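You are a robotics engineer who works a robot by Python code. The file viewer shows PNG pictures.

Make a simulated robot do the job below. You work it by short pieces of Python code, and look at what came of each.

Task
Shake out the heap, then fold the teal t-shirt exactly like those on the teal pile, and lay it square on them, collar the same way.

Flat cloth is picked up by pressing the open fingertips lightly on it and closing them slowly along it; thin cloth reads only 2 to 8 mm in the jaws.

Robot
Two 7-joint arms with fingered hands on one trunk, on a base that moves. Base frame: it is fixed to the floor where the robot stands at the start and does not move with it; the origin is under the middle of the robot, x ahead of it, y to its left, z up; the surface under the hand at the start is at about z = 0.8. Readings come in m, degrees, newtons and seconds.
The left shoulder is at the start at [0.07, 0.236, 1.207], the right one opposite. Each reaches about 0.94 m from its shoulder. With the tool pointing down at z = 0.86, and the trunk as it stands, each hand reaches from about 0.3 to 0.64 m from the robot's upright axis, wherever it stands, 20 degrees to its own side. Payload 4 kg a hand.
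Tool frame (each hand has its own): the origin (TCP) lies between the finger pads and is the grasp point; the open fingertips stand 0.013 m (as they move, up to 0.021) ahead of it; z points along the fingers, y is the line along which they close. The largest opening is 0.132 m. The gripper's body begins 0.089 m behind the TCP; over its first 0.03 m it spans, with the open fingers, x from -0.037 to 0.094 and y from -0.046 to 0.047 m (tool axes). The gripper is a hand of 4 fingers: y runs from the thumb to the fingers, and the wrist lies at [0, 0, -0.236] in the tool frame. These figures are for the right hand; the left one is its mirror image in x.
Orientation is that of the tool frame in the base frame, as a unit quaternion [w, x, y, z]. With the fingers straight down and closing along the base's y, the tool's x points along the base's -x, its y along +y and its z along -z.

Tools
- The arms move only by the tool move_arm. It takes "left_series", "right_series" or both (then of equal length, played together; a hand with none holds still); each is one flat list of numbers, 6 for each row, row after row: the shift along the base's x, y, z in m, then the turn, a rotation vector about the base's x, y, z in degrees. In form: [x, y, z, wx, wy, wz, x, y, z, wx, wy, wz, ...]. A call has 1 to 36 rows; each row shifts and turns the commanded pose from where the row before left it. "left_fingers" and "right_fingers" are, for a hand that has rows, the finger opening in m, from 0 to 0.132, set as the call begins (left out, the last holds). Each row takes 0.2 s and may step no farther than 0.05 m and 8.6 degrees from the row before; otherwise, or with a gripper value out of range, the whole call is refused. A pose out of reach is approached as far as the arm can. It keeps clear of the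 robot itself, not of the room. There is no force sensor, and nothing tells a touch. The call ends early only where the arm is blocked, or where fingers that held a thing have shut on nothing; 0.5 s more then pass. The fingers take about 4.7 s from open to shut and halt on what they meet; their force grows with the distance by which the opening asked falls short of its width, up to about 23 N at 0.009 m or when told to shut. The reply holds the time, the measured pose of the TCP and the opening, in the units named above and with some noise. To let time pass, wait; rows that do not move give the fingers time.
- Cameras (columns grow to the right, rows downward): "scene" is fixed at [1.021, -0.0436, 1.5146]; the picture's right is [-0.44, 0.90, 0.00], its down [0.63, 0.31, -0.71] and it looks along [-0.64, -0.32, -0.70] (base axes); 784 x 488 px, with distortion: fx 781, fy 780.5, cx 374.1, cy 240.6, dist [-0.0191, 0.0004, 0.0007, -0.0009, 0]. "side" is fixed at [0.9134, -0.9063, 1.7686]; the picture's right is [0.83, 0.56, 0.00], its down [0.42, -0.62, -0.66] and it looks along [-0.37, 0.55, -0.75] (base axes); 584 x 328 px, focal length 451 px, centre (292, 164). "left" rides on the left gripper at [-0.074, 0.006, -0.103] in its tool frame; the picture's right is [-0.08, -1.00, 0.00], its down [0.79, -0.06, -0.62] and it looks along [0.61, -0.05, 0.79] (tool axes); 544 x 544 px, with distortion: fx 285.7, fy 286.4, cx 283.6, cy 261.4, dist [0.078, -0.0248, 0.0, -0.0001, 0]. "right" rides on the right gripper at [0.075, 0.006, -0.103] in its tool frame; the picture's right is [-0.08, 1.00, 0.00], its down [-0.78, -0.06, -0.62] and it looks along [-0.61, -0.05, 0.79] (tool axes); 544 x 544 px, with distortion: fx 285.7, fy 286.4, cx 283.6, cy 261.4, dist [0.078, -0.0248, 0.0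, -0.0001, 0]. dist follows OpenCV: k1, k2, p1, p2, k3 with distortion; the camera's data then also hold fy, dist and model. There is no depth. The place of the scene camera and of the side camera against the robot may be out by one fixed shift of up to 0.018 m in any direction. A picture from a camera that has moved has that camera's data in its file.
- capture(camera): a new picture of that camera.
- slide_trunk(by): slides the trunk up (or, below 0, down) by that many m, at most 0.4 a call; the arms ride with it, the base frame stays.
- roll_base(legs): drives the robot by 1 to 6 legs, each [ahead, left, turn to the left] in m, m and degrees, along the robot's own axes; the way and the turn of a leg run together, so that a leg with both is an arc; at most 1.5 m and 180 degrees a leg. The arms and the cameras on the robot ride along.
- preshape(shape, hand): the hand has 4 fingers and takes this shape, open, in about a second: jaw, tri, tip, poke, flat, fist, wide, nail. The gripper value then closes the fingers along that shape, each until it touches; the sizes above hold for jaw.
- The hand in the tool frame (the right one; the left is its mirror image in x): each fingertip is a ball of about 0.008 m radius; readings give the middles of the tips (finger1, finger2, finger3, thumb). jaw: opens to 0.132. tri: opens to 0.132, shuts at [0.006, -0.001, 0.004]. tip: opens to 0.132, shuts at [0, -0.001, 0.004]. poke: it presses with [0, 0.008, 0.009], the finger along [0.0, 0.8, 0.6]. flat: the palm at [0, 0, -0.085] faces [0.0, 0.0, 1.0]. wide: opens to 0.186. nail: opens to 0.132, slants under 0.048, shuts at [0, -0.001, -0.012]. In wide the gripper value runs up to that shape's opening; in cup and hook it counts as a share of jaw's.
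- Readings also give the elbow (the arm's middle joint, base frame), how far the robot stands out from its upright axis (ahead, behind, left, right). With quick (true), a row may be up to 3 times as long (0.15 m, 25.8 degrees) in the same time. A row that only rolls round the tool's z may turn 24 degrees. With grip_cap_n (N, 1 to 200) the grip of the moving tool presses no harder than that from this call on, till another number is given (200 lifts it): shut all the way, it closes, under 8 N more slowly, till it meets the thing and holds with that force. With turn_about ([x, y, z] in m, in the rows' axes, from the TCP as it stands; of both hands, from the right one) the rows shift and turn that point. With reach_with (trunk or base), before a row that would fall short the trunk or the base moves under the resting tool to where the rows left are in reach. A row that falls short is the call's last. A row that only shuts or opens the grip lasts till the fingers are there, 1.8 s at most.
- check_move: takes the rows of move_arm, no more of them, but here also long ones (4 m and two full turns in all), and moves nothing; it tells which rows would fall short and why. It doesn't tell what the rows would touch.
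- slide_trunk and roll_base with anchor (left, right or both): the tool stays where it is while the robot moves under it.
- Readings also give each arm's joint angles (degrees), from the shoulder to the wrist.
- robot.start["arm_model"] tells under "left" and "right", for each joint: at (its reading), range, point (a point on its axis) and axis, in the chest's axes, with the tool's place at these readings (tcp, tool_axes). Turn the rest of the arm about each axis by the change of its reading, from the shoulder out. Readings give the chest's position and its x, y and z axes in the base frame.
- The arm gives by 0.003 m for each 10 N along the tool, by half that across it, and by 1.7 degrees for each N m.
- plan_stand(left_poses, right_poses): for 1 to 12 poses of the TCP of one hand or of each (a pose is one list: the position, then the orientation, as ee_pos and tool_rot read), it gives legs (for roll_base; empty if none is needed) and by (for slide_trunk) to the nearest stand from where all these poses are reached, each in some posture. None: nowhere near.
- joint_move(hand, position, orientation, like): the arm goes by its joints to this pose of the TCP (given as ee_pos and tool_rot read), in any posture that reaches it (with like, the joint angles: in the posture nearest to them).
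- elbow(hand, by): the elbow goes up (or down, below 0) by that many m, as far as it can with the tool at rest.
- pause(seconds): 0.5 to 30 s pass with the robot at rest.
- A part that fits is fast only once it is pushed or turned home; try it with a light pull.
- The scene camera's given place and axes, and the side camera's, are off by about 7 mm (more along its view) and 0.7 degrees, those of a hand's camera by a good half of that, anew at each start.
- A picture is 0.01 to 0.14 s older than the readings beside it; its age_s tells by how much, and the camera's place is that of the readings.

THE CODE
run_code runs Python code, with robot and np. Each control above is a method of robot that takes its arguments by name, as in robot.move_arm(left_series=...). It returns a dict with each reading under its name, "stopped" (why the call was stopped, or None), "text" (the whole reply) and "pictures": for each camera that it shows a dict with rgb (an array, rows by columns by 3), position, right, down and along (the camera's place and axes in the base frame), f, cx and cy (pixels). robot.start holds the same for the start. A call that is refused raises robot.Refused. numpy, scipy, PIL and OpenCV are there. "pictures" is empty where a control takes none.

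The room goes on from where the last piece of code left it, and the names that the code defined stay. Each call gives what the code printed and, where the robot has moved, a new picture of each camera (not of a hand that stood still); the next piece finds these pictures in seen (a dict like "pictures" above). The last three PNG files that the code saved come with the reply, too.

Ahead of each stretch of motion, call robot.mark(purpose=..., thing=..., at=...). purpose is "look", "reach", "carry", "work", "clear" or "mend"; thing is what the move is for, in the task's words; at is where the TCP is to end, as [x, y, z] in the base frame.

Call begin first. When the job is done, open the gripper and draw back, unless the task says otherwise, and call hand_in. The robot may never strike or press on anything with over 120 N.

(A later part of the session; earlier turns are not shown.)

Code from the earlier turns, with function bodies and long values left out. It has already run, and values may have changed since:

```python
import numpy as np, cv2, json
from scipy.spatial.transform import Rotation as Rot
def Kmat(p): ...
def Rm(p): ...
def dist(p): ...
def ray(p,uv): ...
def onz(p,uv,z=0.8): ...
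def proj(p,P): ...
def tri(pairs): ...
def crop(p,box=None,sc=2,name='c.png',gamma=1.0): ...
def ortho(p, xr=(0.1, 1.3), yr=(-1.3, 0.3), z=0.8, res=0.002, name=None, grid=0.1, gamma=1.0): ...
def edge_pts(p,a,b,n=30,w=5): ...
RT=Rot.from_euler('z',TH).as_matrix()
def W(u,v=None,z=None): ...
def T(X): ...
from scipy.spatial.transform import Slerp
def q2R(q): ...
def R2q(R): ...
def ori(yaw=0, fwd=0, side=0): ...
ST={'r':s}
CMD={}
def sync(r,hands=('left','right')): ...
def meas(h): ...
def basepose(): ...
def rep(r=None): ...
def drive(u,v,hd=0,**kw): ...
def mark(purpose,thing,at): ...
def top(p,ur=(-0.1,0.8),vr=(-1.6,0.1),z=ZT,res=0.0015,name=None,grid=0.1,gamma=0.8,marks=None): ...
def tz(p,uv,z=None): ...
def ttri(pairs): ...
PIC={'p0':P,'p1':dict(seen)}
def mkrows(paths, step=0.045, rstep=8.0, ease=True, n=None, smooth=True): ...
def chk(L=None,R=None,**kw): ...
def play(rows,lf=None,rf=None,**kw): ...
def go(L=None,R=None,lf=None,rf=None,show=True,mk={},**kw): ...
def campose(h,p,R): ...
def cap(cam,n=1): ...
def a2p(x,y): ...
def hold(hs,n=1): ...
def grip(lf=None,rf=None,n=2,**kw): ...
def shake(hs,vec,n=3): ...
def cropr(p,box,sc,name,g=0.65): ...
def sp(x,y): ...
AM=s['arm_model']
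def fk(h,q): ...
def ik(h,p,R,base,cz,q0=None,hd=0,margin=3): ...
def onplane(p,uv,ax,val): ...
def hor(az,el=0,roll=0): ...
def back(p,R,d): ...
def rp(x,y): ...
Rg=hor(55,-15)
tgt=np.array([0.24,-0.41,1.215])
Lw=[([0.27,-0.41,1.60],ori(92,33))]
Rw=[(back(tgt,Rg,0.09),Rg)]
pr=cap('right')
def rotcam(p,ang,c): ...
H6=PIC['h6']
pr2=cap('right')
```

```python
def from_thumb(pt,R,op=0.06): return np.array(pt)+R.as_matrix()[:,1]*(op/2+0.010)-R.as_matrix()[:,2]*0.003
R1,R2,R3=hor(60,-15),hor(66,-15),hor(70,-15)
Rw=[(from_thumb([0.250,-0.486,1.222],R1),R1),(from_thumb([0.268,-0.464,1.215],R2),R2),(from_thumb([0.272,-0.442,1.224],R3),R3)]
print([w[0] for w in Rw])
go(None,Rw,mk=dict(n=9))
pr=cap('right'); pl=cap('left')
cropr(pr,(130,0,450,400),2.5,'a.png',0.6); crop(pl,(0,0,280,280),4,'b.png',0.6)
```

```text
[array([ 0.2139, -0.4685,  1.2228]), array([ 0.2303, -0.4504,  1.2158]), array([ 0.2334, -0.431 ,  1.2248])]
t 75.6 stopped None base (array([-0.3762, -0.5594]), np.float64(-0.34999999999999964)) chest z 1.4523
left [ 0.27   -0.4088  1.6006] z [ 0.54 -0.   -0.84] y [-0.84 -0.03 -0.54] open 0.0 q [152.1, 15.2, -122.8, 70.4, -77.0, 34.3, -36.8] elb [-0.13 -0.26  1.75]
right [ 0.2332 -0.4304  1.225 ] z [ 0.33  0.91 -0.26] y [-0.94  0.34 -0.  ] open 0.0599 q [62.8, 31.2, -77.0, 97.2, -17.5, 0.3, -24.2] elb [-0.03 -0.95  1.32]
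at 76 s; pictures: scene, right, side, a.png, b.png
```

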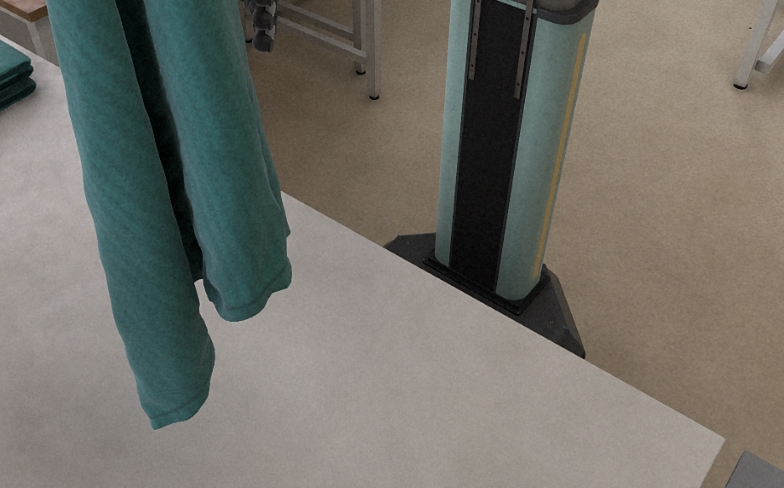

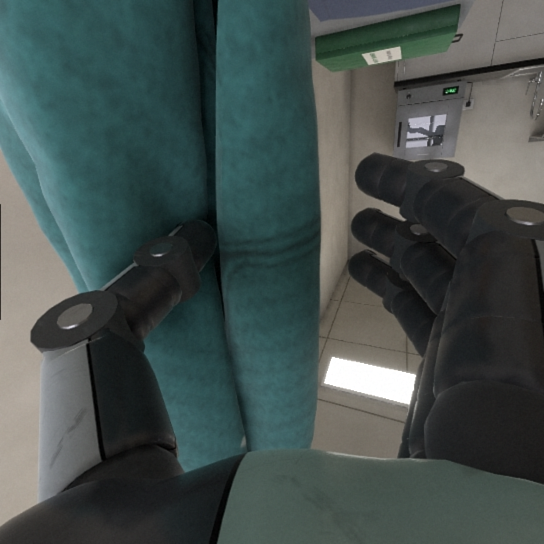

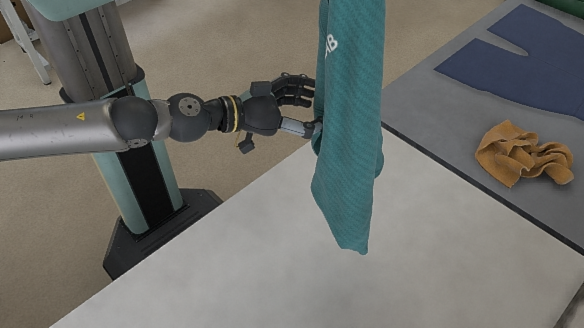

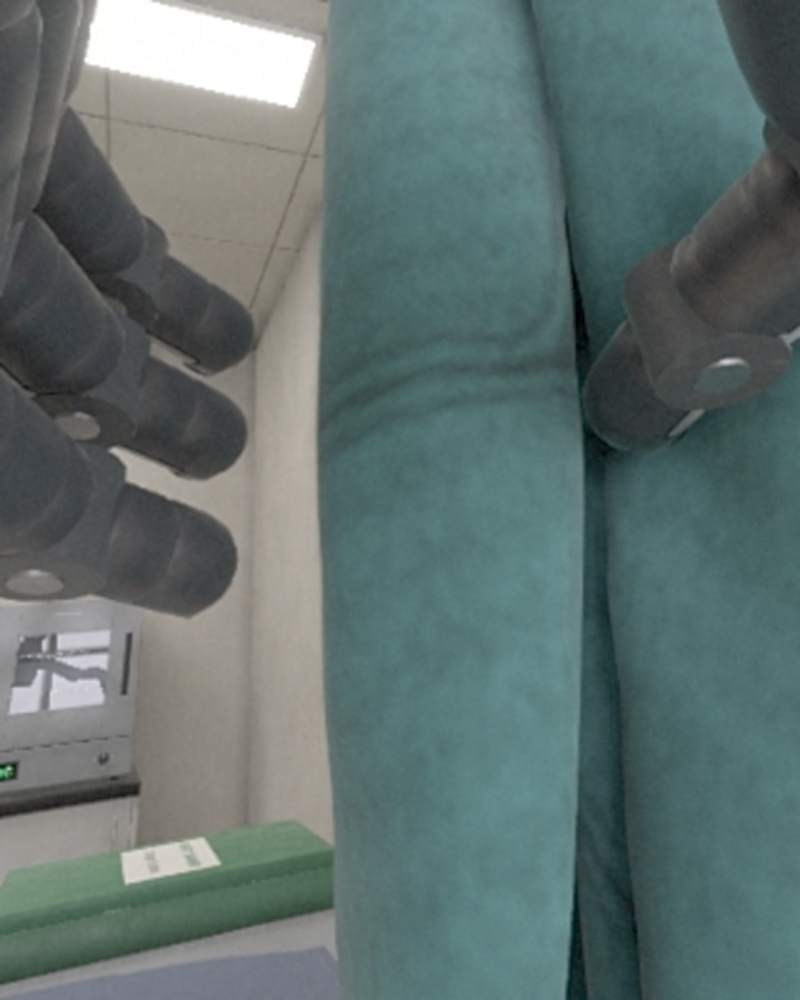

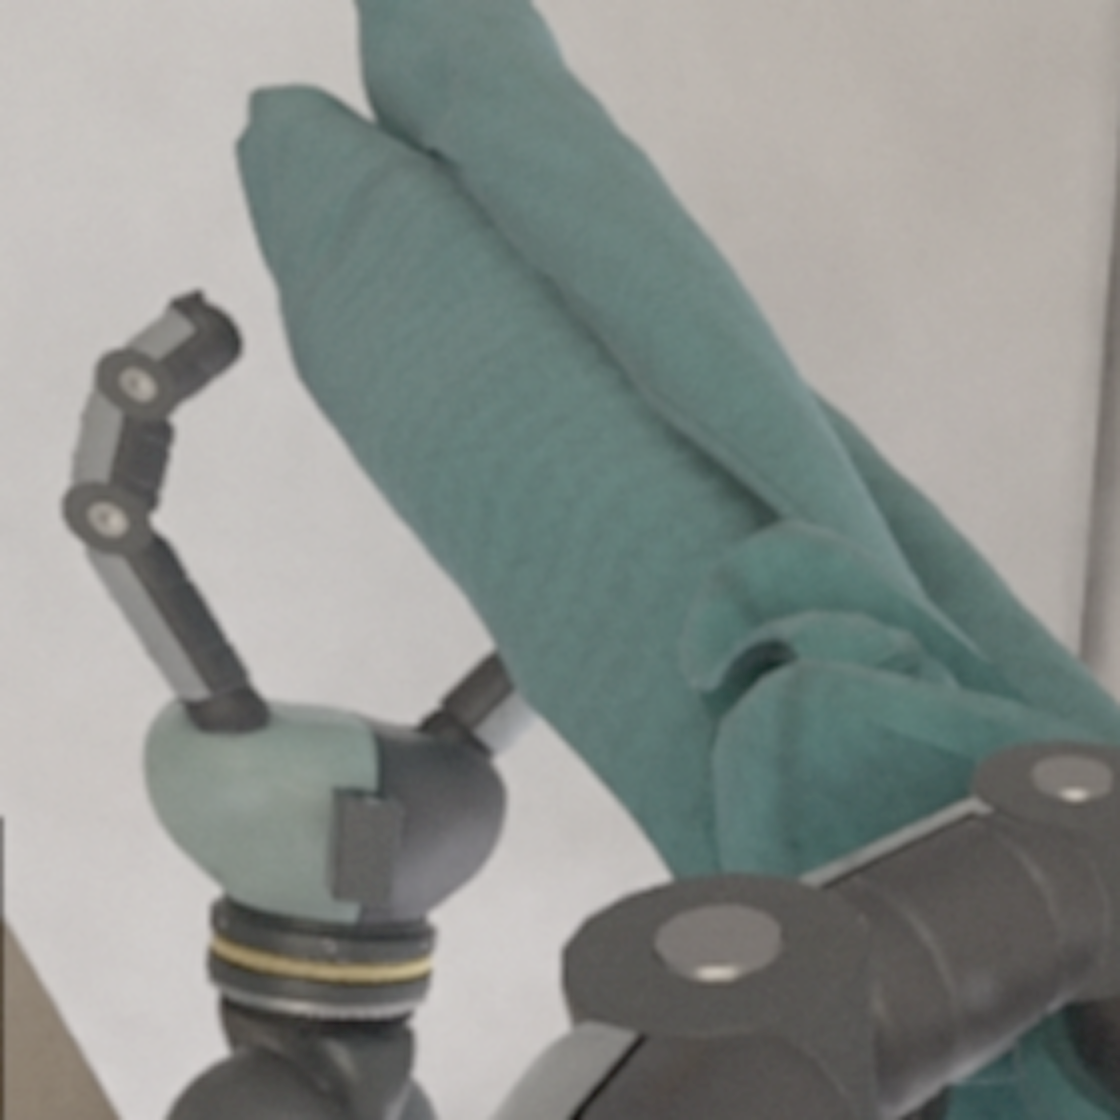

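```python
p,R=CMD['right']; M=R.as_matrix()
go(None,[(p+M[:,2]*0.018+M[:,1]*0.005+np.array([0,0,0.006]),hor(73,-15))],mk=dict(n=3),show=False)
pa=cap('right')
r=grip(rf=0.0,n=1)
pr=cap('right'); pl=cap('left')
cropr(pa,(130,0,450,400),2,'a.png',0.6);cropr(pr,(130,0,450,400),2.5,'b.png',0.6); crop(pl,(0,0,280,280),3,'c.png',0.6)
```

```text
right open 0.0 [[0.0228, -0.0085, 0.0003], [-0.0002, 0.0117, 0.0089], [-0.0232, -0.0059, 0.0019], [0.0004, -0.0062, 0.0029]] dz [-0.0005  0.0004 -0.0003]
t 82.9
at 83 s; pictures: scene, right, side, a.png, b.png, c.png
```

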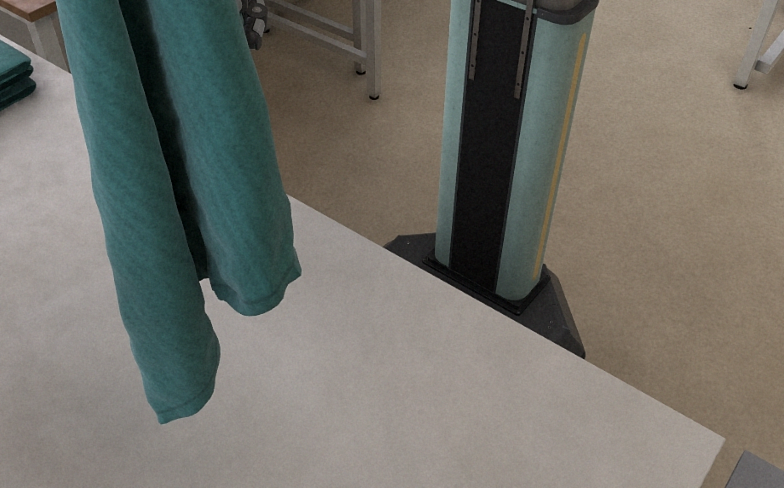

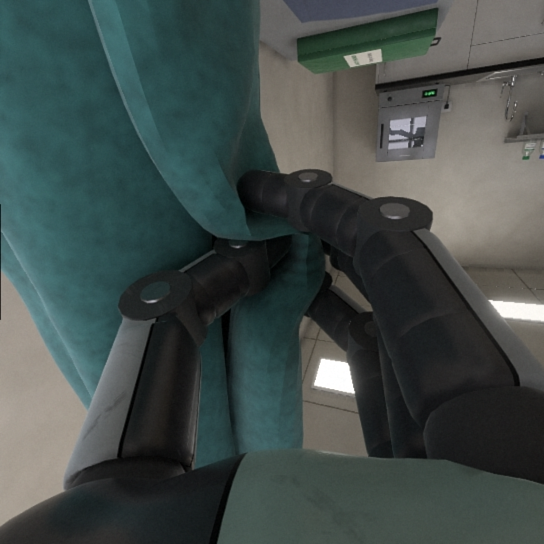

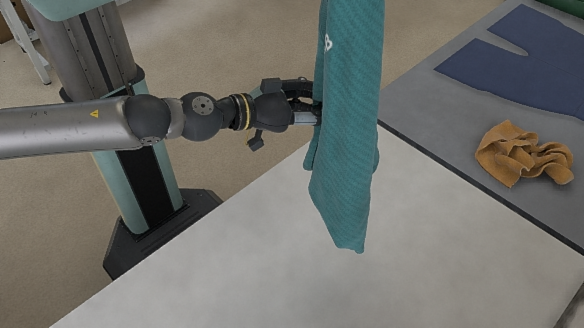

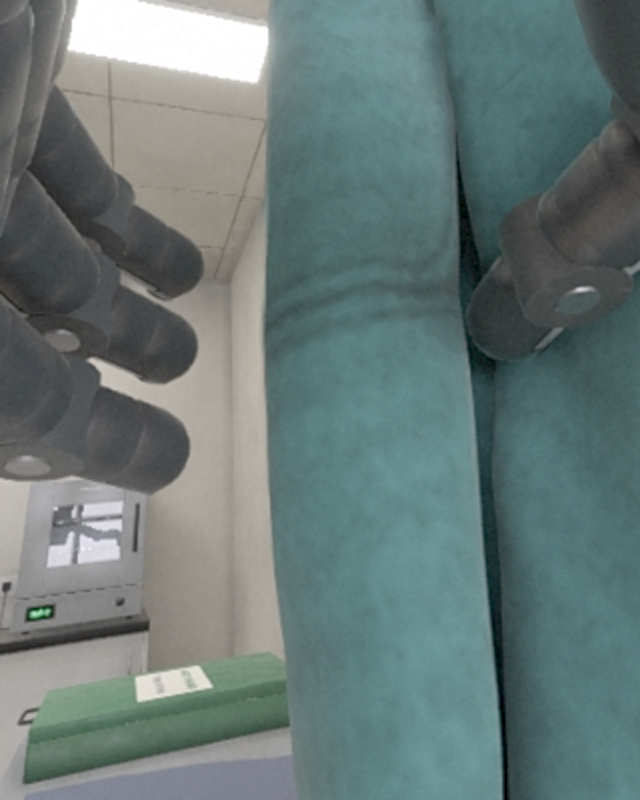

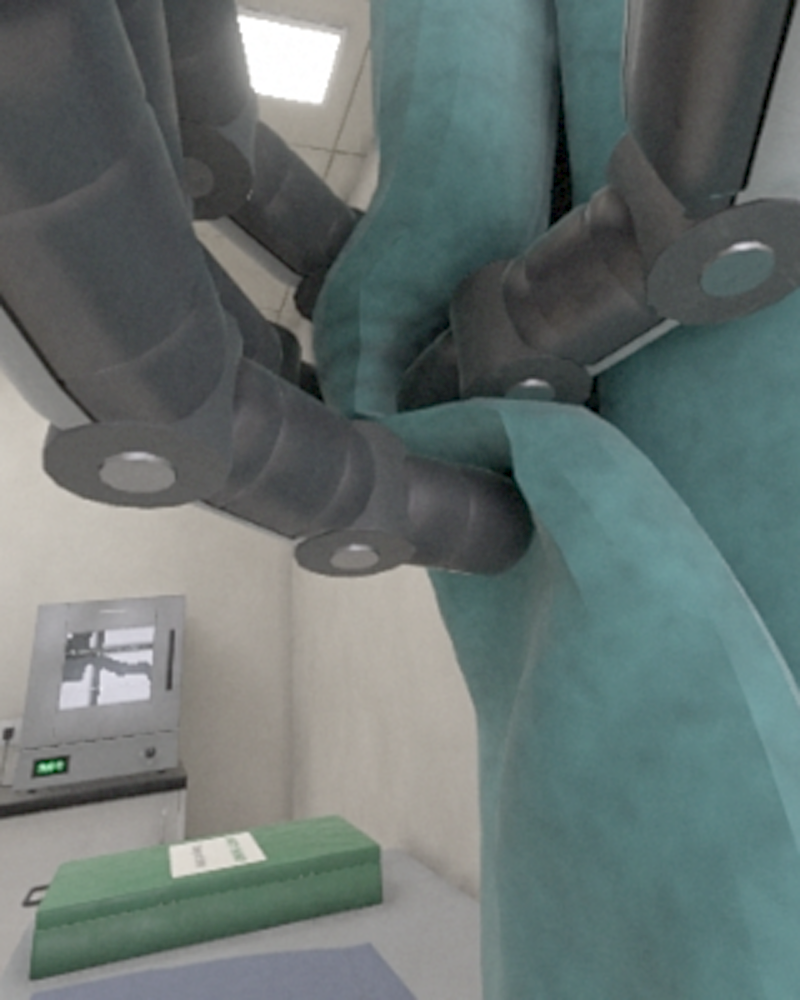

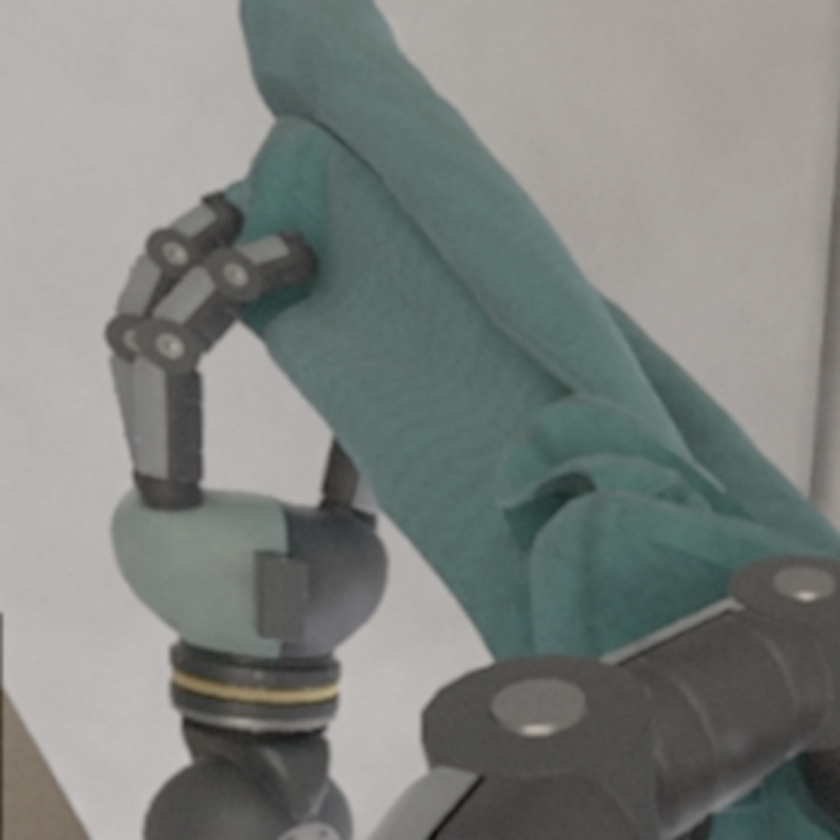

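```python
def pairpath(c0,c1,az0,az1,el0,el1,d0,d1,RL0,RL1,RR0,RR1,n=5,dip=0.02):
    Lw=[];Rw=[]
    for t in np.linspace(0,1,n+1)[1:]:
        c=np.array(c0)*(1-t)+np.array(c1)*t; az=np.radians(az0+(az1-az0)*t); el=np.radians(el0+(el1-el0)*t); d=d0+(d1-d0)*t-dip*np.sin(np.pi*t)
        e=np.array([np.cos(az)*np.cos(el),np.sin(az)*np.cos(el),np.sin(el)])
        Lw.append((c+e*d/2,Slerp([0,1],Rot.concatenate([RL0,RL1]))(t))); Rw.append((c-e*d/2,Slerp([0,1],Rot.concatenate([RR0,RR1]))(t)))
    return Lw,Rw
def Rz(a): return Rot.from_euler('z',a,degrees=True)
pL,RL=CMD['left']; pR_,RR=CMD['right']
Lw,Rw=pairpath((pL+pR_)/2,[0.27,-0.42,1.48],60,45,85,0,0.376,0.38,RL,ori(50,25),RR,Rz(45)*ori(0,25))
r=chk(Lw,Rw,step=0.035)
if 'every row is in reach' in r['text']:
    mark('work','the teal t-shirt',Rw[-1][0]); r=go(Lw,Rw,mk=dict(step=0.035)); print(r['left_fingertips'],r['right_fingertips'])
```

```text
11 rows: left hand would fall short: row 11 (row 11: joint 3 at its end (1 is at the shoulder); short by 0.009 m and 2.0 degrees; another posture of the arm reaches the last pose; with reach_with the robot looks for a place from which the rows are in reach)
left fingertips at the last pose, as now bent (base frame): [[0.834, -0.264, 1.492], [0.809, -0.261, 1.469], [0.8, -0.29, 1.476], [0.813, -0.271, 1.482]]
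right fingertips at the last pose, as now bent (base frame): [[0.48, -0.495, 1.47], [0.49, -0.464, 1.472], [0.515, -0.47, 1.488], [0.497, -0.481, 1.477]]
at 85 s; pictures: scene, side
```

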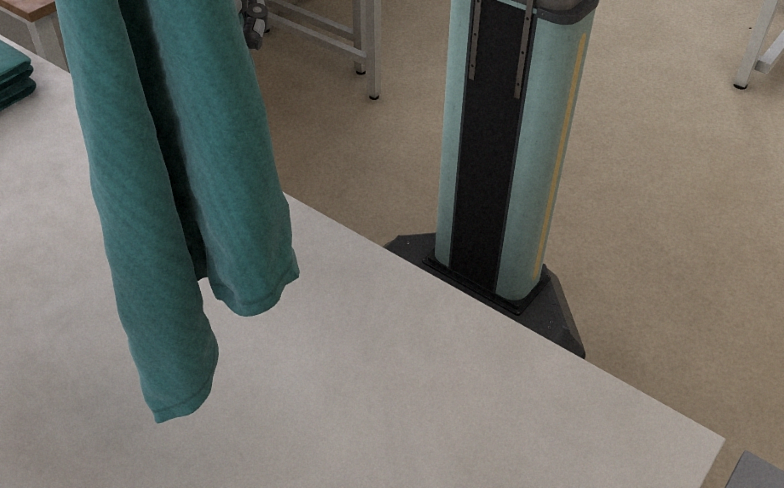

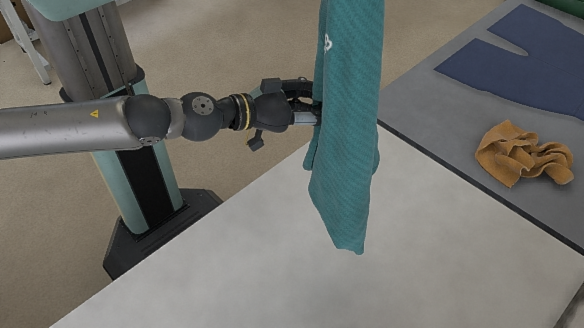

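```python
Lw,Rw=pairpath((pL+pR_)/2,[0.26,-0.43,1.48],60,50,85,0,0.376,0.38,RL,ori(55,38),RR,Rz(50)*ori(0,25))
r=chk(Lw,Rw,step=0.035)
if 'every row is in reach' in r['text']:
    mark('work','the teal t-shirt',Rw[-1][0]); r=go(Lw,Rw,mk=dict(step=0.03)); print(r['left_fingertips'],r['right_fingertips'])
```

```text
11 rows: every row is in reach
left fingertips at the last pose, as now bent (base frame): [[0.81, -0.255, 1.497], [0.789, -0.256, 1.468], [0.781, -0.286, 1.476], [0.791, -0.265, 1.483]]
right fingertips at the last pose, as now bent (base frame): [[0.48, -0.517, 1.47], [0.486, -0.486, 1.472], [0.512, -0.49, 1.488], [0.496, -0.501, 1.477]]
t 87.6 stopped None base (array([-0.3762, -0.5594]), np.float64(-0.34999999999999964)) chest z 1.4518
left [ 0.3819 -0.2822  1.4805] z [ 0.62 -0.   -0.79] y [-0.65  0.57 -0.51] open 0.0 q [136.0, 30.3, -123.6, 70.9, -63.7, 15.5, -82.2] elb [-0.08 -0.17  1.66]
right [ 0.1388 -0.5734  1.4794] z [ 0.27  0.32 -0.91] y [-0.77  0.64  0.  ] open 0.0 q [132.2, 26.4, -89.5, 99.0, -78.0, 29.3, 32.7] elb [-0.07 -0.92  1.67]
[[-0.0228, -0.0122, -0.0006], [0.0003, 0.0117, 0.0089], [0.023, -0.0102, -0.0005], [-0.0011, -0.0025, 0.0]] [[0.0239, -0.009, -0.0001], [-0.0001, 0.0132, 0.0085], [-0.0233, -0.0066, 0.0007], [0.0005, -0.004, 0.0034]]
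at 88 s; pictures: scene, right, left, side
```

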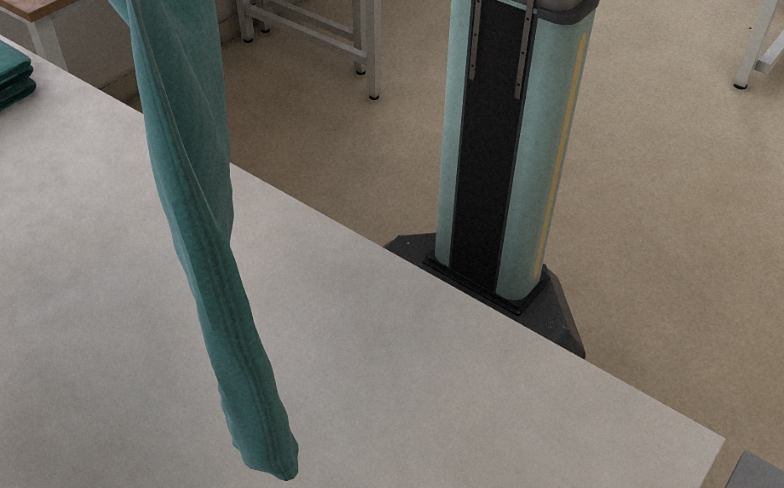

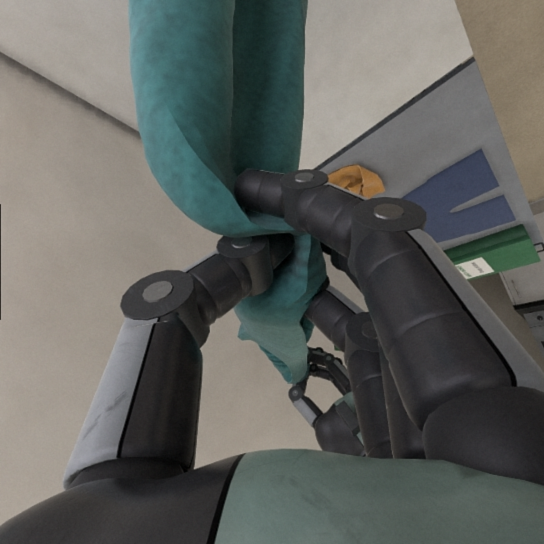

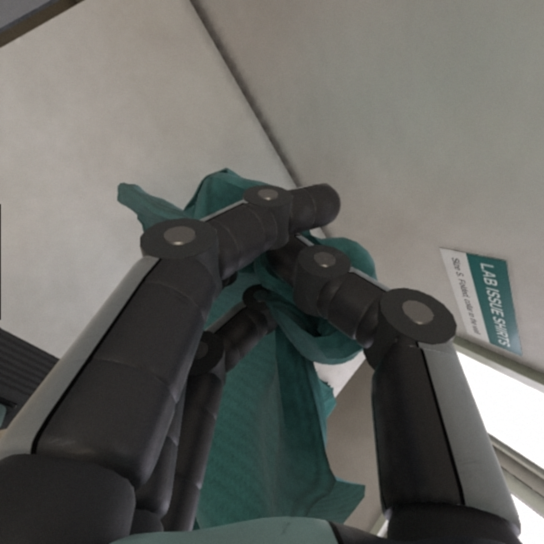

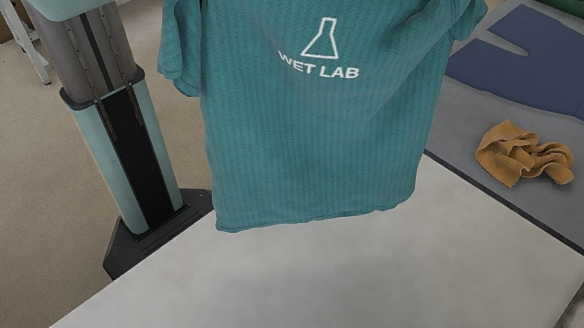

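```python
mark('work','the teal t-shirt',CMD['right'][0])
r=shake(['left','right'],[0.04,-0.035,-0.03],2); print(r['left_fingertips'],r['right_fingertips'])
ST['r']=robot.pause(seconds=2.0)
pd=cap('side'); pl=cap('left'); PIC['s1']=dict(side=pd,left=pl,right=cap('right'),scene=cap('scene'))
crop(pd,(140,0,510,250),3.5,'a.png',0.7); crop(pl,(100,130,420,544),2.5,'b.png',0.55)
```

```text
[[-0.0228, -0.0122, -0.0006], [0.0003, 0.0117, 0.0089], [0.0238, -0.0105, 0.0004], [0.0001, -0.0008, 0.0003]] [[0.023, -0.01, 0.0], [0.0006, 0.0144, 0.0086], [-0.0233, -0.0066, 0.0007], [0.0003, -0.0028, 0.0019]]
at 93 s; pictures: scene, side, a.png, b.png
```

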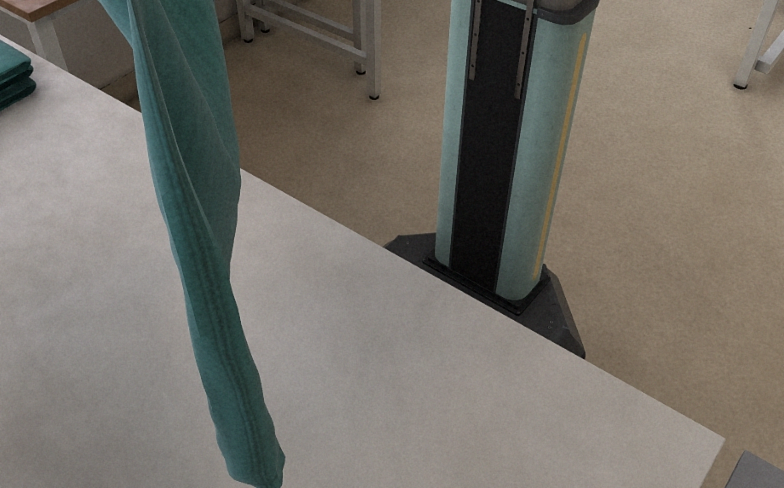

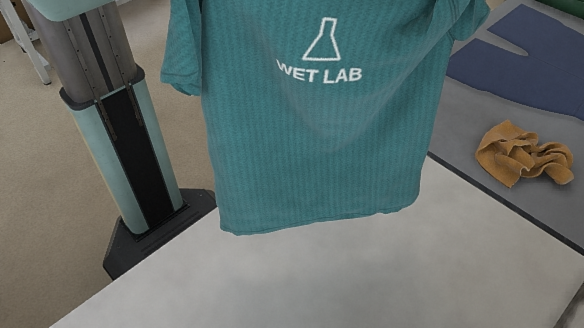

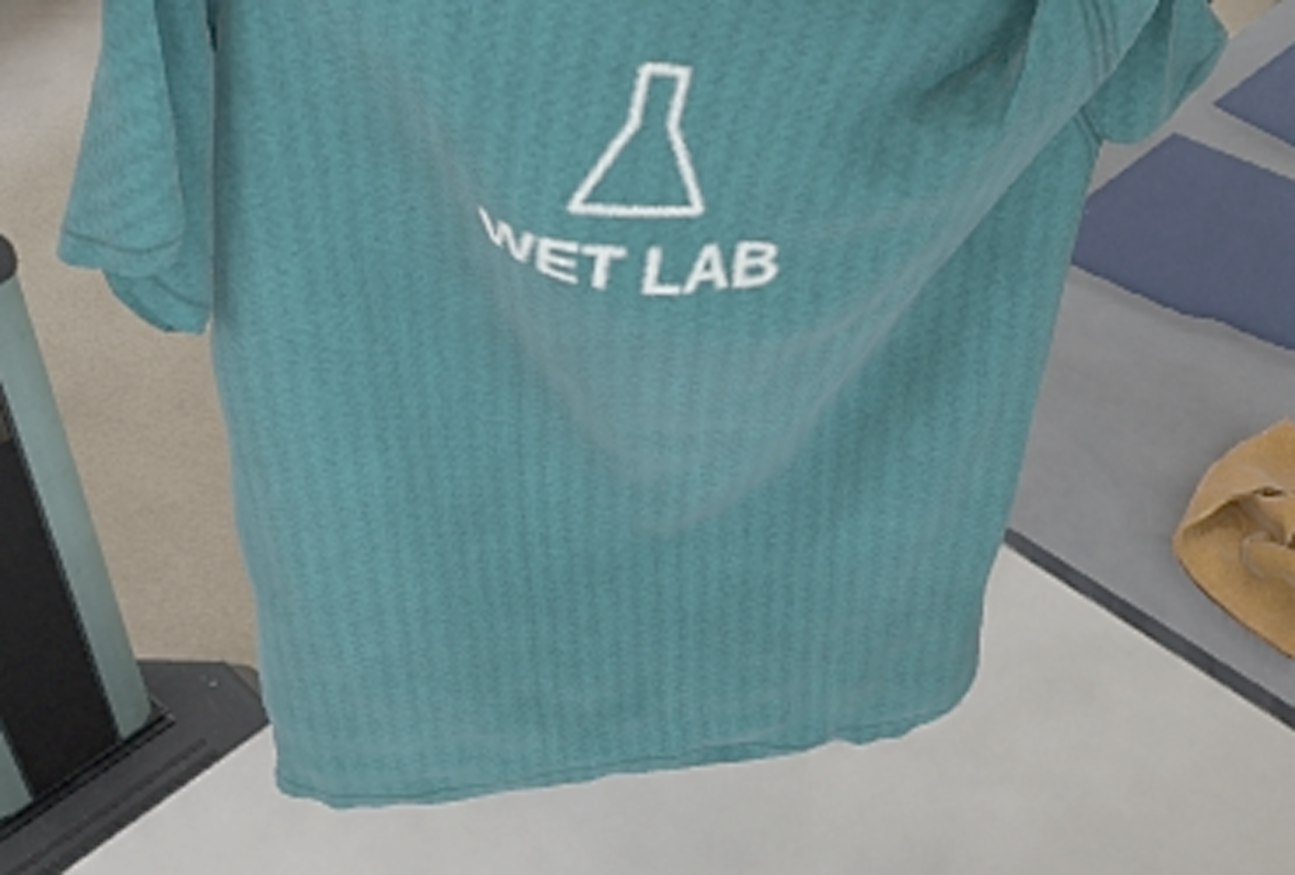

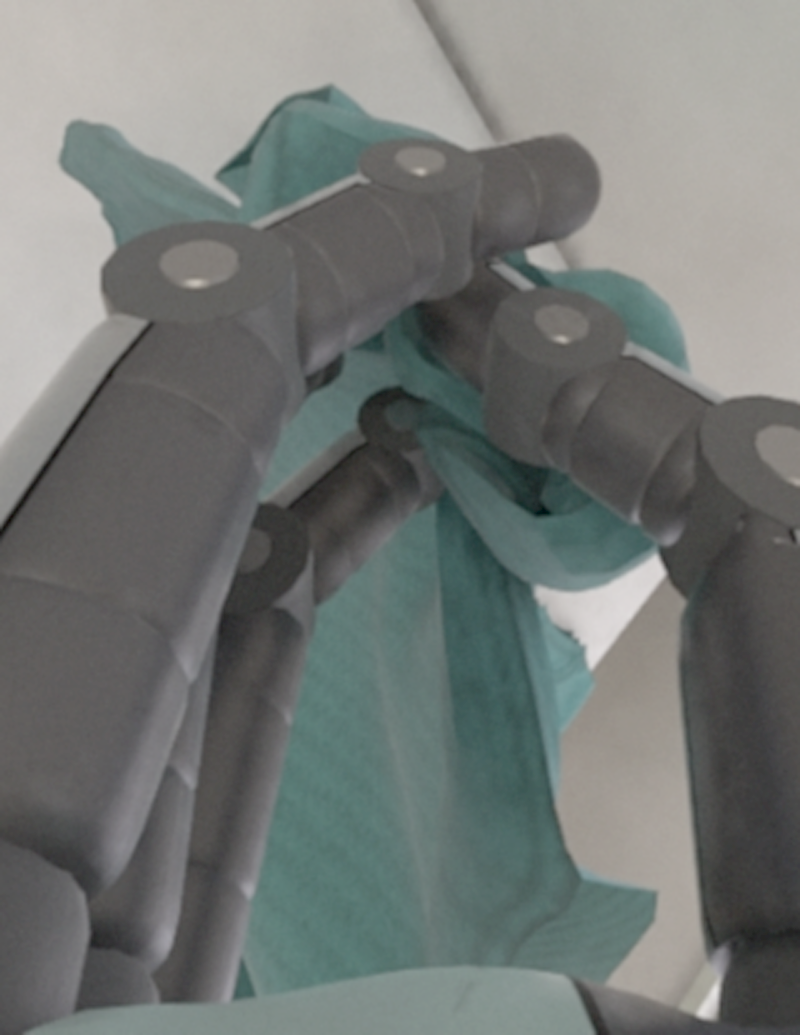

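```python
def onvplane(p,uv,a,b_):
    a=np.array(a);b_=np.array(b_); e=(b_-a); e[2]=0; e/=np.linalg.norm(e); n=np.array([-e[1],e[0],0])
    d=ray(p,uv)@RT; o=T(p['position']); X=o+d*(((a-o)@n)/(d@n))[:,None]; return np.c_[(X-a)@e,X[:,2]]
def sp(x,y): return (140+x/3.5,y/3.5)
print(onvplane(pd,[sp(277,790),sp(975,690),sp(620,778),sp(215,60),sp(1100,140),sp(60,260),sp(205,332),sp(660,65),sp(640,295),sp(1225,35)],meas('right')[0],meas('left')[0]))
def joints_xyz(h,q,base,cz,hd):
    m=AM[h]; pts=[np.array(x,float) for x in m['point']]+[np.array(m['tcp'],float)]
    for i in range(6,-1,-1):
        Ri=Rot.from_rotvec(np.array(m['axis'][i])/np.linalg.norm(m['axis'][i])*np.radians(q[i]-m['at'][i])).as_matrix(); o=np.array(m['point'][i])
        for k in range(i+1,8): pts[k]=o+Ri@(pts[k]-o)
    X=Rz(hd).apply(np.array(pts))+np.array([base[0],base[1],cz]); return X[[1,3,4,5,7]]
def dens(X): return np.concatenate([np.linspace(X[i],X[i+1],8) for i in range(len(X)-1)])
def evalpair(seq,qL=None,qR=None,verbose=True):
    qL=qL if qL is not None else ST['r']['left_joint angles']; qR=qR if qR is not None else ST['r']['right_joint angles']
    for (pl_,Rl,pr_,Rr,base,cz,hd) in seq:
        qL,eL,_=ik('left',pl_,Rl,base,cz,qL,hd); qR,eR,_=ik('right',pr_,Rr,base,cz,qR,hd)
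        A=dens(joints_xyz('left',qL,base,cz,hd));B=dens(joints_xyz('right',qR,base,cz,hd))
        d=np.linalg.norm(A[:,None]-B[None],axis=2).min()
        if verbose: print('L',qL.round().astype(int),round(eL,3),'R',qR.round().astype(int),round(eR,3),'gap %.2f'%d)
    return qL,qR
for hd,ub in ((0,-0.25),(25,-0.25)):
    print(hd,ub)
    seq=[]
    for dv,z,cz,fr,sd in ((0.05,1.42,1.45,45,10),(0.2,1.3,1.45,45,20),(0.35,1.12,1.45,45,25),(0.05,1.12,1.15,40,10),(0.2,0.97,1.15,40,20),(0.37,0.83,1.15,35,25)):
        seq.append(([0.12,-0.8+dv,z],ori(180,10,-10),[0.5,-0.8+dv,z],ori(180,fr,sd),(ub,-0.8),cz,hd))
    evalpair(seq,[140,30,-120,100,-70,20,50],[135,25,-110,70,-70,20,-90])
```

```text
[[-0.0461  0.9054]
 [ 0.4016  0.9695]
 [ 0.1786  0.8947]
 [-0.0077  1.4284]
 [ 0.371   1.373 ]
 [-0.0905  1.3336]
 [-0.0333  1.2888]
 [ 0.1732  1.4182]
 [ 0.171   1.2986]
 [ 0.4109  1.4217]]
0 -0.25
L [146  32 -96 127 -67  40 107] 0.0 R [ 127    1 -116   71  -56    3 -101] 0.0 gap 0.20
L [126  60 -95 141 -81  25  86] 0.015 R [ 111  -16 -117   55  -47   -6  -93] 0.0 gap 0.21
L [ 107   90 -113  136  -72   -4   45] 0.0 R [  66  -20  -77   42  -19  -40 -156] 0.066 gap 0.26
L [136  32 -84 126 -79  38 105] 0.0 R [  80  -19   -2   52  -81  -96 -169] 0.007 gap 0.17
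L [119  60 -94 141 -81  20  85] 0.02 R [  70  -16  -40   51  -46  -65 -169] 0.0 gap 0.25
L [ 105   93 -108  134  -75   -2   41] 0.0 R [  69  -20  -74   40  -30  -34 -151] 0.087 gap 0.29
25 -0.25
L [138   8 -89 108 -65  38  91] 0.0 R [ 136   36 -122   98  -69   -8  -94] 0.0 gap 0.22
L [ 127   29 -103  124  -62   23   78] 0.0 R [ 117   21 -120   88  -56  -20  -81] 0.0 gap 0.24
L [ 111   44 -123  118  -53    5   48] 0.0 R [  92   -4 -125   51  -40  -22  -84] 0.0 gap 0.25
L [137   8 -88 108 -66  38  91] 0.0 R [ 134   36 -119   93  -70   -3  -98] 0.0 gap 0.23
L [ 124   28 -104  125  -61   18   78] 0.0 R [ 114   22 -119   86  -54  -17  -85] 0.0 gap 0.26
L [ 112   47 -123  117  -54    7   45] 0.0 R [  92   -6 -122   41  -41   -7  -91] 0.0 gap 0.28
at 93 s; pictures: none, as the robot has not moved
```

```python
UL,UR=0.118,0.502
hd,ub,vb=30,-0.24,-0.86
seq=[]
for dv,z,cz,fr,sd in ((0.02,1.43,1.45,25,5),(0.14,1.29,1.45,25,10),(0.26,1.17,1.45,28,18),(0.37,1.07,1.45,32,28),(0.0,1.07,1.15,25,5),(0.12,0.95,1.15,25,-5),(0.24,0.84,1.15,25,-10)):
    seq.append(([UL,vb+dv,z],ori(180,5,-15),[UR,vb+dv,z],ori(180,fr,sd),(ub,vb),cz,hd))
evalpair(seq,[140,30,-120,100,-70,20,50],[135,25,-110,70,-70,20,-90])
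# the same first pose, seen from the present stand
b,h0=basepose()
def to_now(p,R,base,hd):
    b,h0=basepose(); Q=Rz(h0-hd); return Q.apply(np.array(p)-np.array([base[0],base[1],0]))+np.array([b[0],b[1],0]),Q*R
pl1,Rl1=to_now(seq[0][0],seq[0][1],(ub,vb),hd); pr1,Rr1=to_now(seq[0][2],seq[0][3],(ub,vb),hd)
print(pl1,pr1)
pL,RL=CMD['left']; pR_,RR=CMD['right']
c1=(pl1+pr1)/2; c1[2]=1.45
Lw,Rw=pairpath((pL+pR_)/2,c1,50,180-hd+h0,0,0,0.38,0.384,RL,Rl1,RR,Rr1,n=6,dip=0.005)
evalpair([(l[0],l[1],r_[0],r_[1],b,1.45,h0) for l,r_ in zip(Lw,Rw)])
r=chk(Lw,Rw,step=0.03)
```

```text
L [135   3 -85 101 -64  43  89] 0.0 R [ 139   39 -124   83  -81   15 -111] 0.0 gap 0.24
L [122  18 -98 118 -59  26  80] 0.0 R [ 121   31 -121   84  -66    4  -96] 0.0 gap 0.29
L [ 112   31 -114  118  -55   15   60] 0.0 R [ 104   20 -120   73  -50   -7  -90] 0.0 gap 0.31
L [ 104   37 -125  106  -49   13   38] 0.0 R [  88    5 -122   50  -34  -12  -89] 0.0 gap 0.30
L [129  -1 -86 105 -62  34  93] 0.0 R [ 134   46 -121   90  -79    7 -109] 0.0 gap 0.24
L [117  14 -99 119 -58  20  82] 0.0 R [ 116   23 -123   76  -75    4 -101] 0.0 gap 0.27
L [ 108   27 -114  118  -53   11   61] 0.0 R [  98   -8 -139   35  -68   18 -104] 0.0 gap 0.23
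[-0.0567 -0.724   1.43  ] [ 0.2747 -0.9181  1.43  ]
L [ 138   29 -119   79  -76   17  -60] 0.0 R [ 141   32 -106   97  -76   38    4] 0.0 gap 0.37
L [ 144   25 -118   88  -81   27  -35] 0.0 R [ 145   32 -117   90  -79   40  -27] 0.0 gap 0.36
L [ 148   21 -115   96  -81   39   -8] 0.0 R [ 146   31 -127   84  -79   39  -54] 0.0 gap 0.34
L [ 145   18 -104  100  -81   46   22] 0.0 R [ 147   29 -135   80  -76   38  -75] 0.0 gap 0.32
L [139  12 -90 101 -78  48  54] 0.0 R [ 148   29 -140   80  -72   34  -92] 0.0 gap 0.29
L [133   1 -80  98 -73  43  84] 0.0 R [ 150   30 -144   84  -66   28 -106] 0.0 gap 0.24
24 rows: every row is in reach
left fingertips at the last pose, as now bent (base frame): [[0.26, -0.58, 1.447], [0.261, -0.615, 1.446], [0.294, -0.611, 1.45], [0.271, -0.603, 1.451]]
right fingertips at the last pose, as now bent (base frame): [[0.577, -0.869, 1.46], [0.549, -0.874, 1.44], [0.545, -0.842, 1.44], [0.558, -0.86, 1.447]]
at 94 s; pictures: scene, side
```

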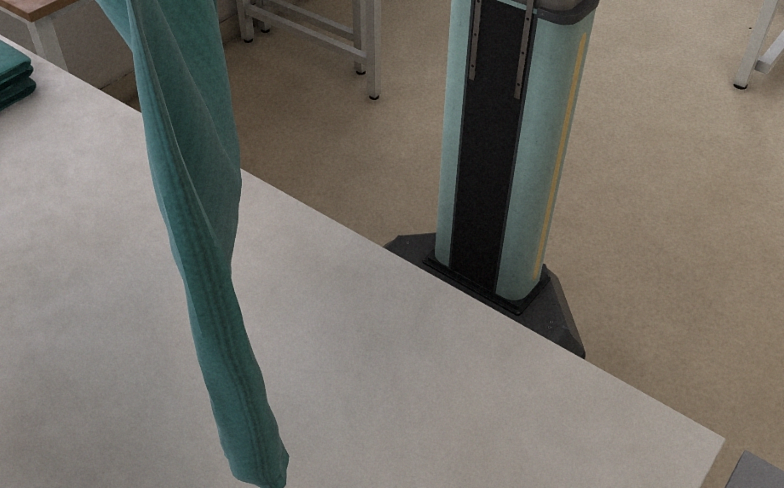

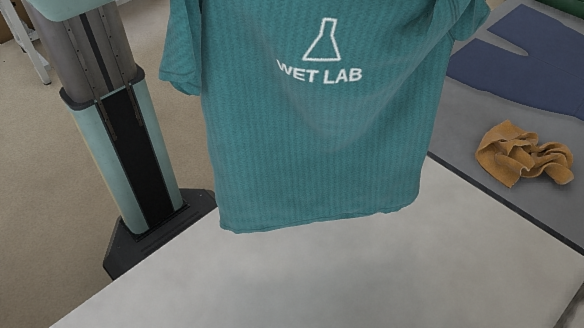

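```python
mark('carry','the teal t-shirt',[UR,vb+0.02,1.45])
r=go(Lw,Rw,mk=dict(step=0.03,rstep=7)); 
r=drive(ub,vb,hd); print(r['left_fingertips'],r['right_fingertips'],r['text'][:100])
```

```text
t 100.2 stopped None base (array([-0.3757, -0.5604]), np.float64(-0.34999999999999964)) chest z 1.4519
left [-0.057  -0.725   1.4514] z [-0.06 -0.27 -0.96] y [-0.49 -0.84  0.26] open 0.0 q [137.5, 3.1, -84.4, 99.7, -65.4, 45.9, 87.5] elb [-0.07 -0.34  1.71]
right [ 0.2744 -0.9186  1.4498] z [ 0.4  -0.15 -0.9 ] y [-0.5  -0.86 -0.08] open 0.0 q [146.5, 33.0, -135.6, 82.5, -73.5, 23.5, -108.9] elb [-0.13 -0.97  1.69]
t 102.9 stopped None base (array([-0.2412, -0.8588]), np.float64(30.25)) chest z 1.4521
left [ 0.1147 -0.8318  1.4521] z [ 0.09 -0.26 -0.96] y [ 0.01 -0.97  0.26] open 0.0 q [137.4, 3.2, -84.3, 99.9, -65.4, 45.9, 87.6] elb [-0.09 -0.51  1.71]
right [ 0.4987 -0.8282  1.4514] z [ 0.42  0.07 -0.9 ] y [ 0.01 -1.   -0.08] open 0.0 q [146.5, 32.9, -135.5, 82.6, -73.5, 23.5, -108.8] elb [ 0.18 -1.08  1.69]
[[-0.0228, -0.0122, -0.0006], [0.0003, 0.0117, 0.0089], [0.023, -0.0102, 0.0004], [0.0001, -0.0008, 0.0003]] [[0.023, -0.01, 0.0], [0.0006, 0.0144, 0.0086], [-0.0224, -0.0096, 0.0013], [0.0002, -0.0005, 0.0006]] clock: 102.9
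left_ee_pos: [0.4164, -0.7446, 1.4521]
left_tool_rot: [0.134, 0.986, -0.092, 0.03]
left
at 103 s; pictures: scene, right, left, side
```

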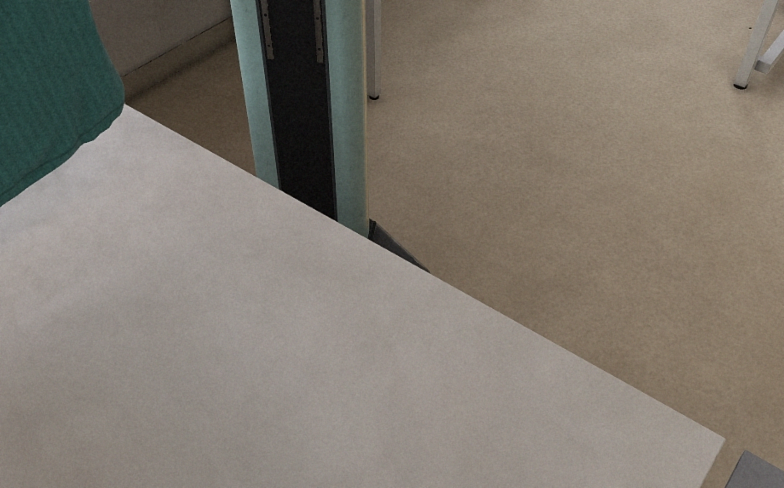

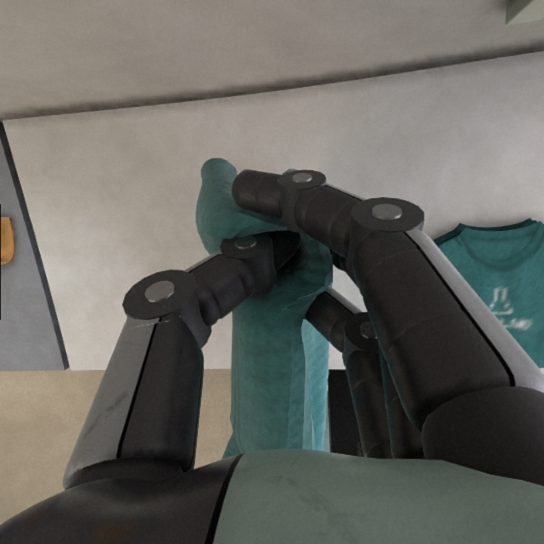

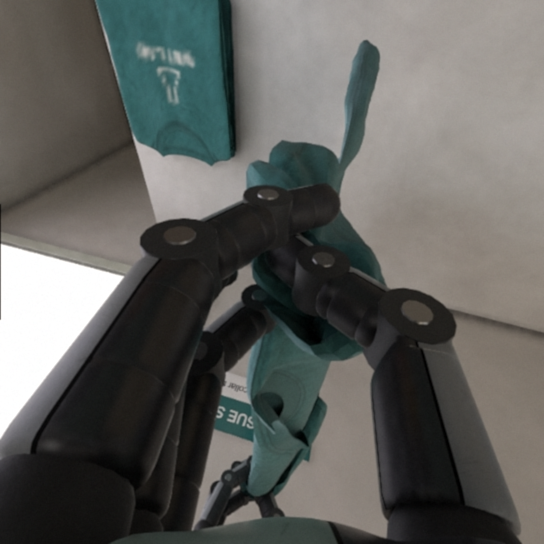

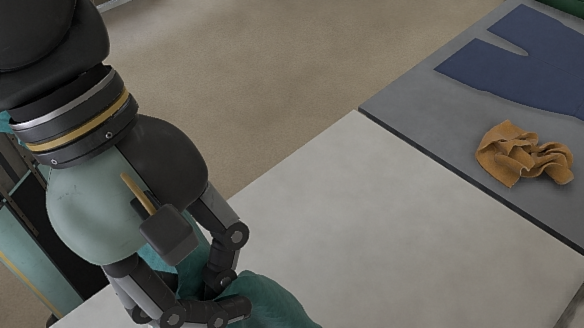

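```python
PIC['s2']=dict(seen)
print(ttri([(seen['scene'],(122,108)),(seen['left'],(367,42))]), onplane(seen['scene'],[(122,108),(60,165),(2,205)],1,-0.83))
st1=[(-0.825,1.405,25,5),(-0.76,1.345,25,8),(-0.66,1.255,26,14),(-0.57,1.165,29,21),(-0.485,1.08,32,28)]
Lw=[([UL,v,z],ori(180,5,-15)) for v,z,fr,sd in st1]; Rw=[([UR,v,z],ori(180,fr,sd)) for v,z,fr,sd in st1]
r=chk(Lw,Rw,step=0.03)
```

```text
(array([ 0.0896, -0.8338,  0.9045]), array([0.0064, 0.0064])) [[ 0.0845 -0.83    0.904 ]
 [ 0.1936 -0.83    0.875 ]
 [ 0.2819 -0.83    0.8677]]
20 rows: every row is in reach
left fingertips at the last pose, as now bent (base frame): [[0.472, -0.392, 1.076], [0.49, -0.422, 1.074], [0.517, -0.403, 1.079], [0.493, -0.407, 1.079]]
right fingertips at the last pose, as now bent (base frame): [[0.888, -0.488, 1.094], [0.871, -0.496, 1.065], [0.853, -0.469, 1.071], [0.869, -0.485, 1.078]]
at 106 s; pictures: scene, side
```

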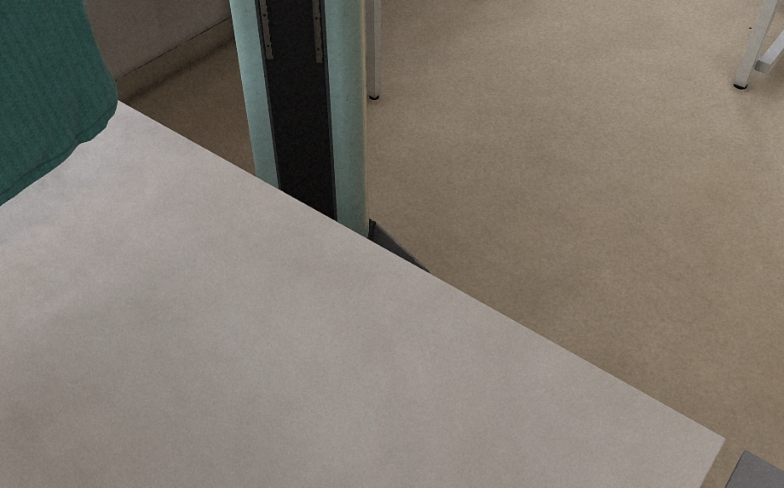

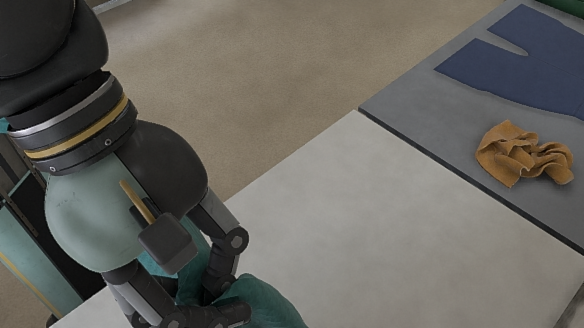

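```python
st1=[(-0.83,1.40,25,5),(-0.77,1.35,25,8),(-0.665,1.265,26,14),(-0.57,1.18,29,21),(-0.485,1.10,32,28)]
Lw=[([UL,v,z-0.012],ori(180,5,-15)) for v,z,fr,sd in st1]; Rw=[([UR,v,z],ori(180,fr,sd)) for v,z,fr,sd in st1]
mark('carry','the teal t-shirt',Rw[-1][0])
r=go(Lw,Rw,mk=dict(step=0.035)); print(r['left_fingertips'],r['right_fingertips'])
```

```text
t 110.0 stopped None base (array([-0.241, -0.859]), np.float64(30.25)) chest z 1.4525
left [ 0.1191 -0.4856  1.0873] z [ 0.09 -0.26 -0.96] y [ 0.   -0.97  0.26] open 0.0 q [104.5, 38.3, -122.0, 106.6, -51.8, 13.1, 38.6] elb [-0.15 -0.31  1.51]
right [ 0.5042 -0.4866  1.0985] z [ 0.53  0.4  -0.75] y [ 0.   -0.88 -0.47] open 0.0 q [92.0, 6.3, -122.4, 54.3, -35.3, -11.0, -87.3] elb [ 0.24 -0.86  1.45]
[[-0.0228, -0.0122, -0.0006], [0.0003, 0.0117, 0.0089], [0.023, -0.0102, 0.0004], [0.0001, -0.0008, 0.0003]] [[0.023, -0.01, 0.0], [0.0006, 0.0144, 0.0086], [-0.0224, -0.0096, 0.0013], [0.0002, -0.0005, 0.0006]]
at 110 s; pictures: scene, right, left, side
```

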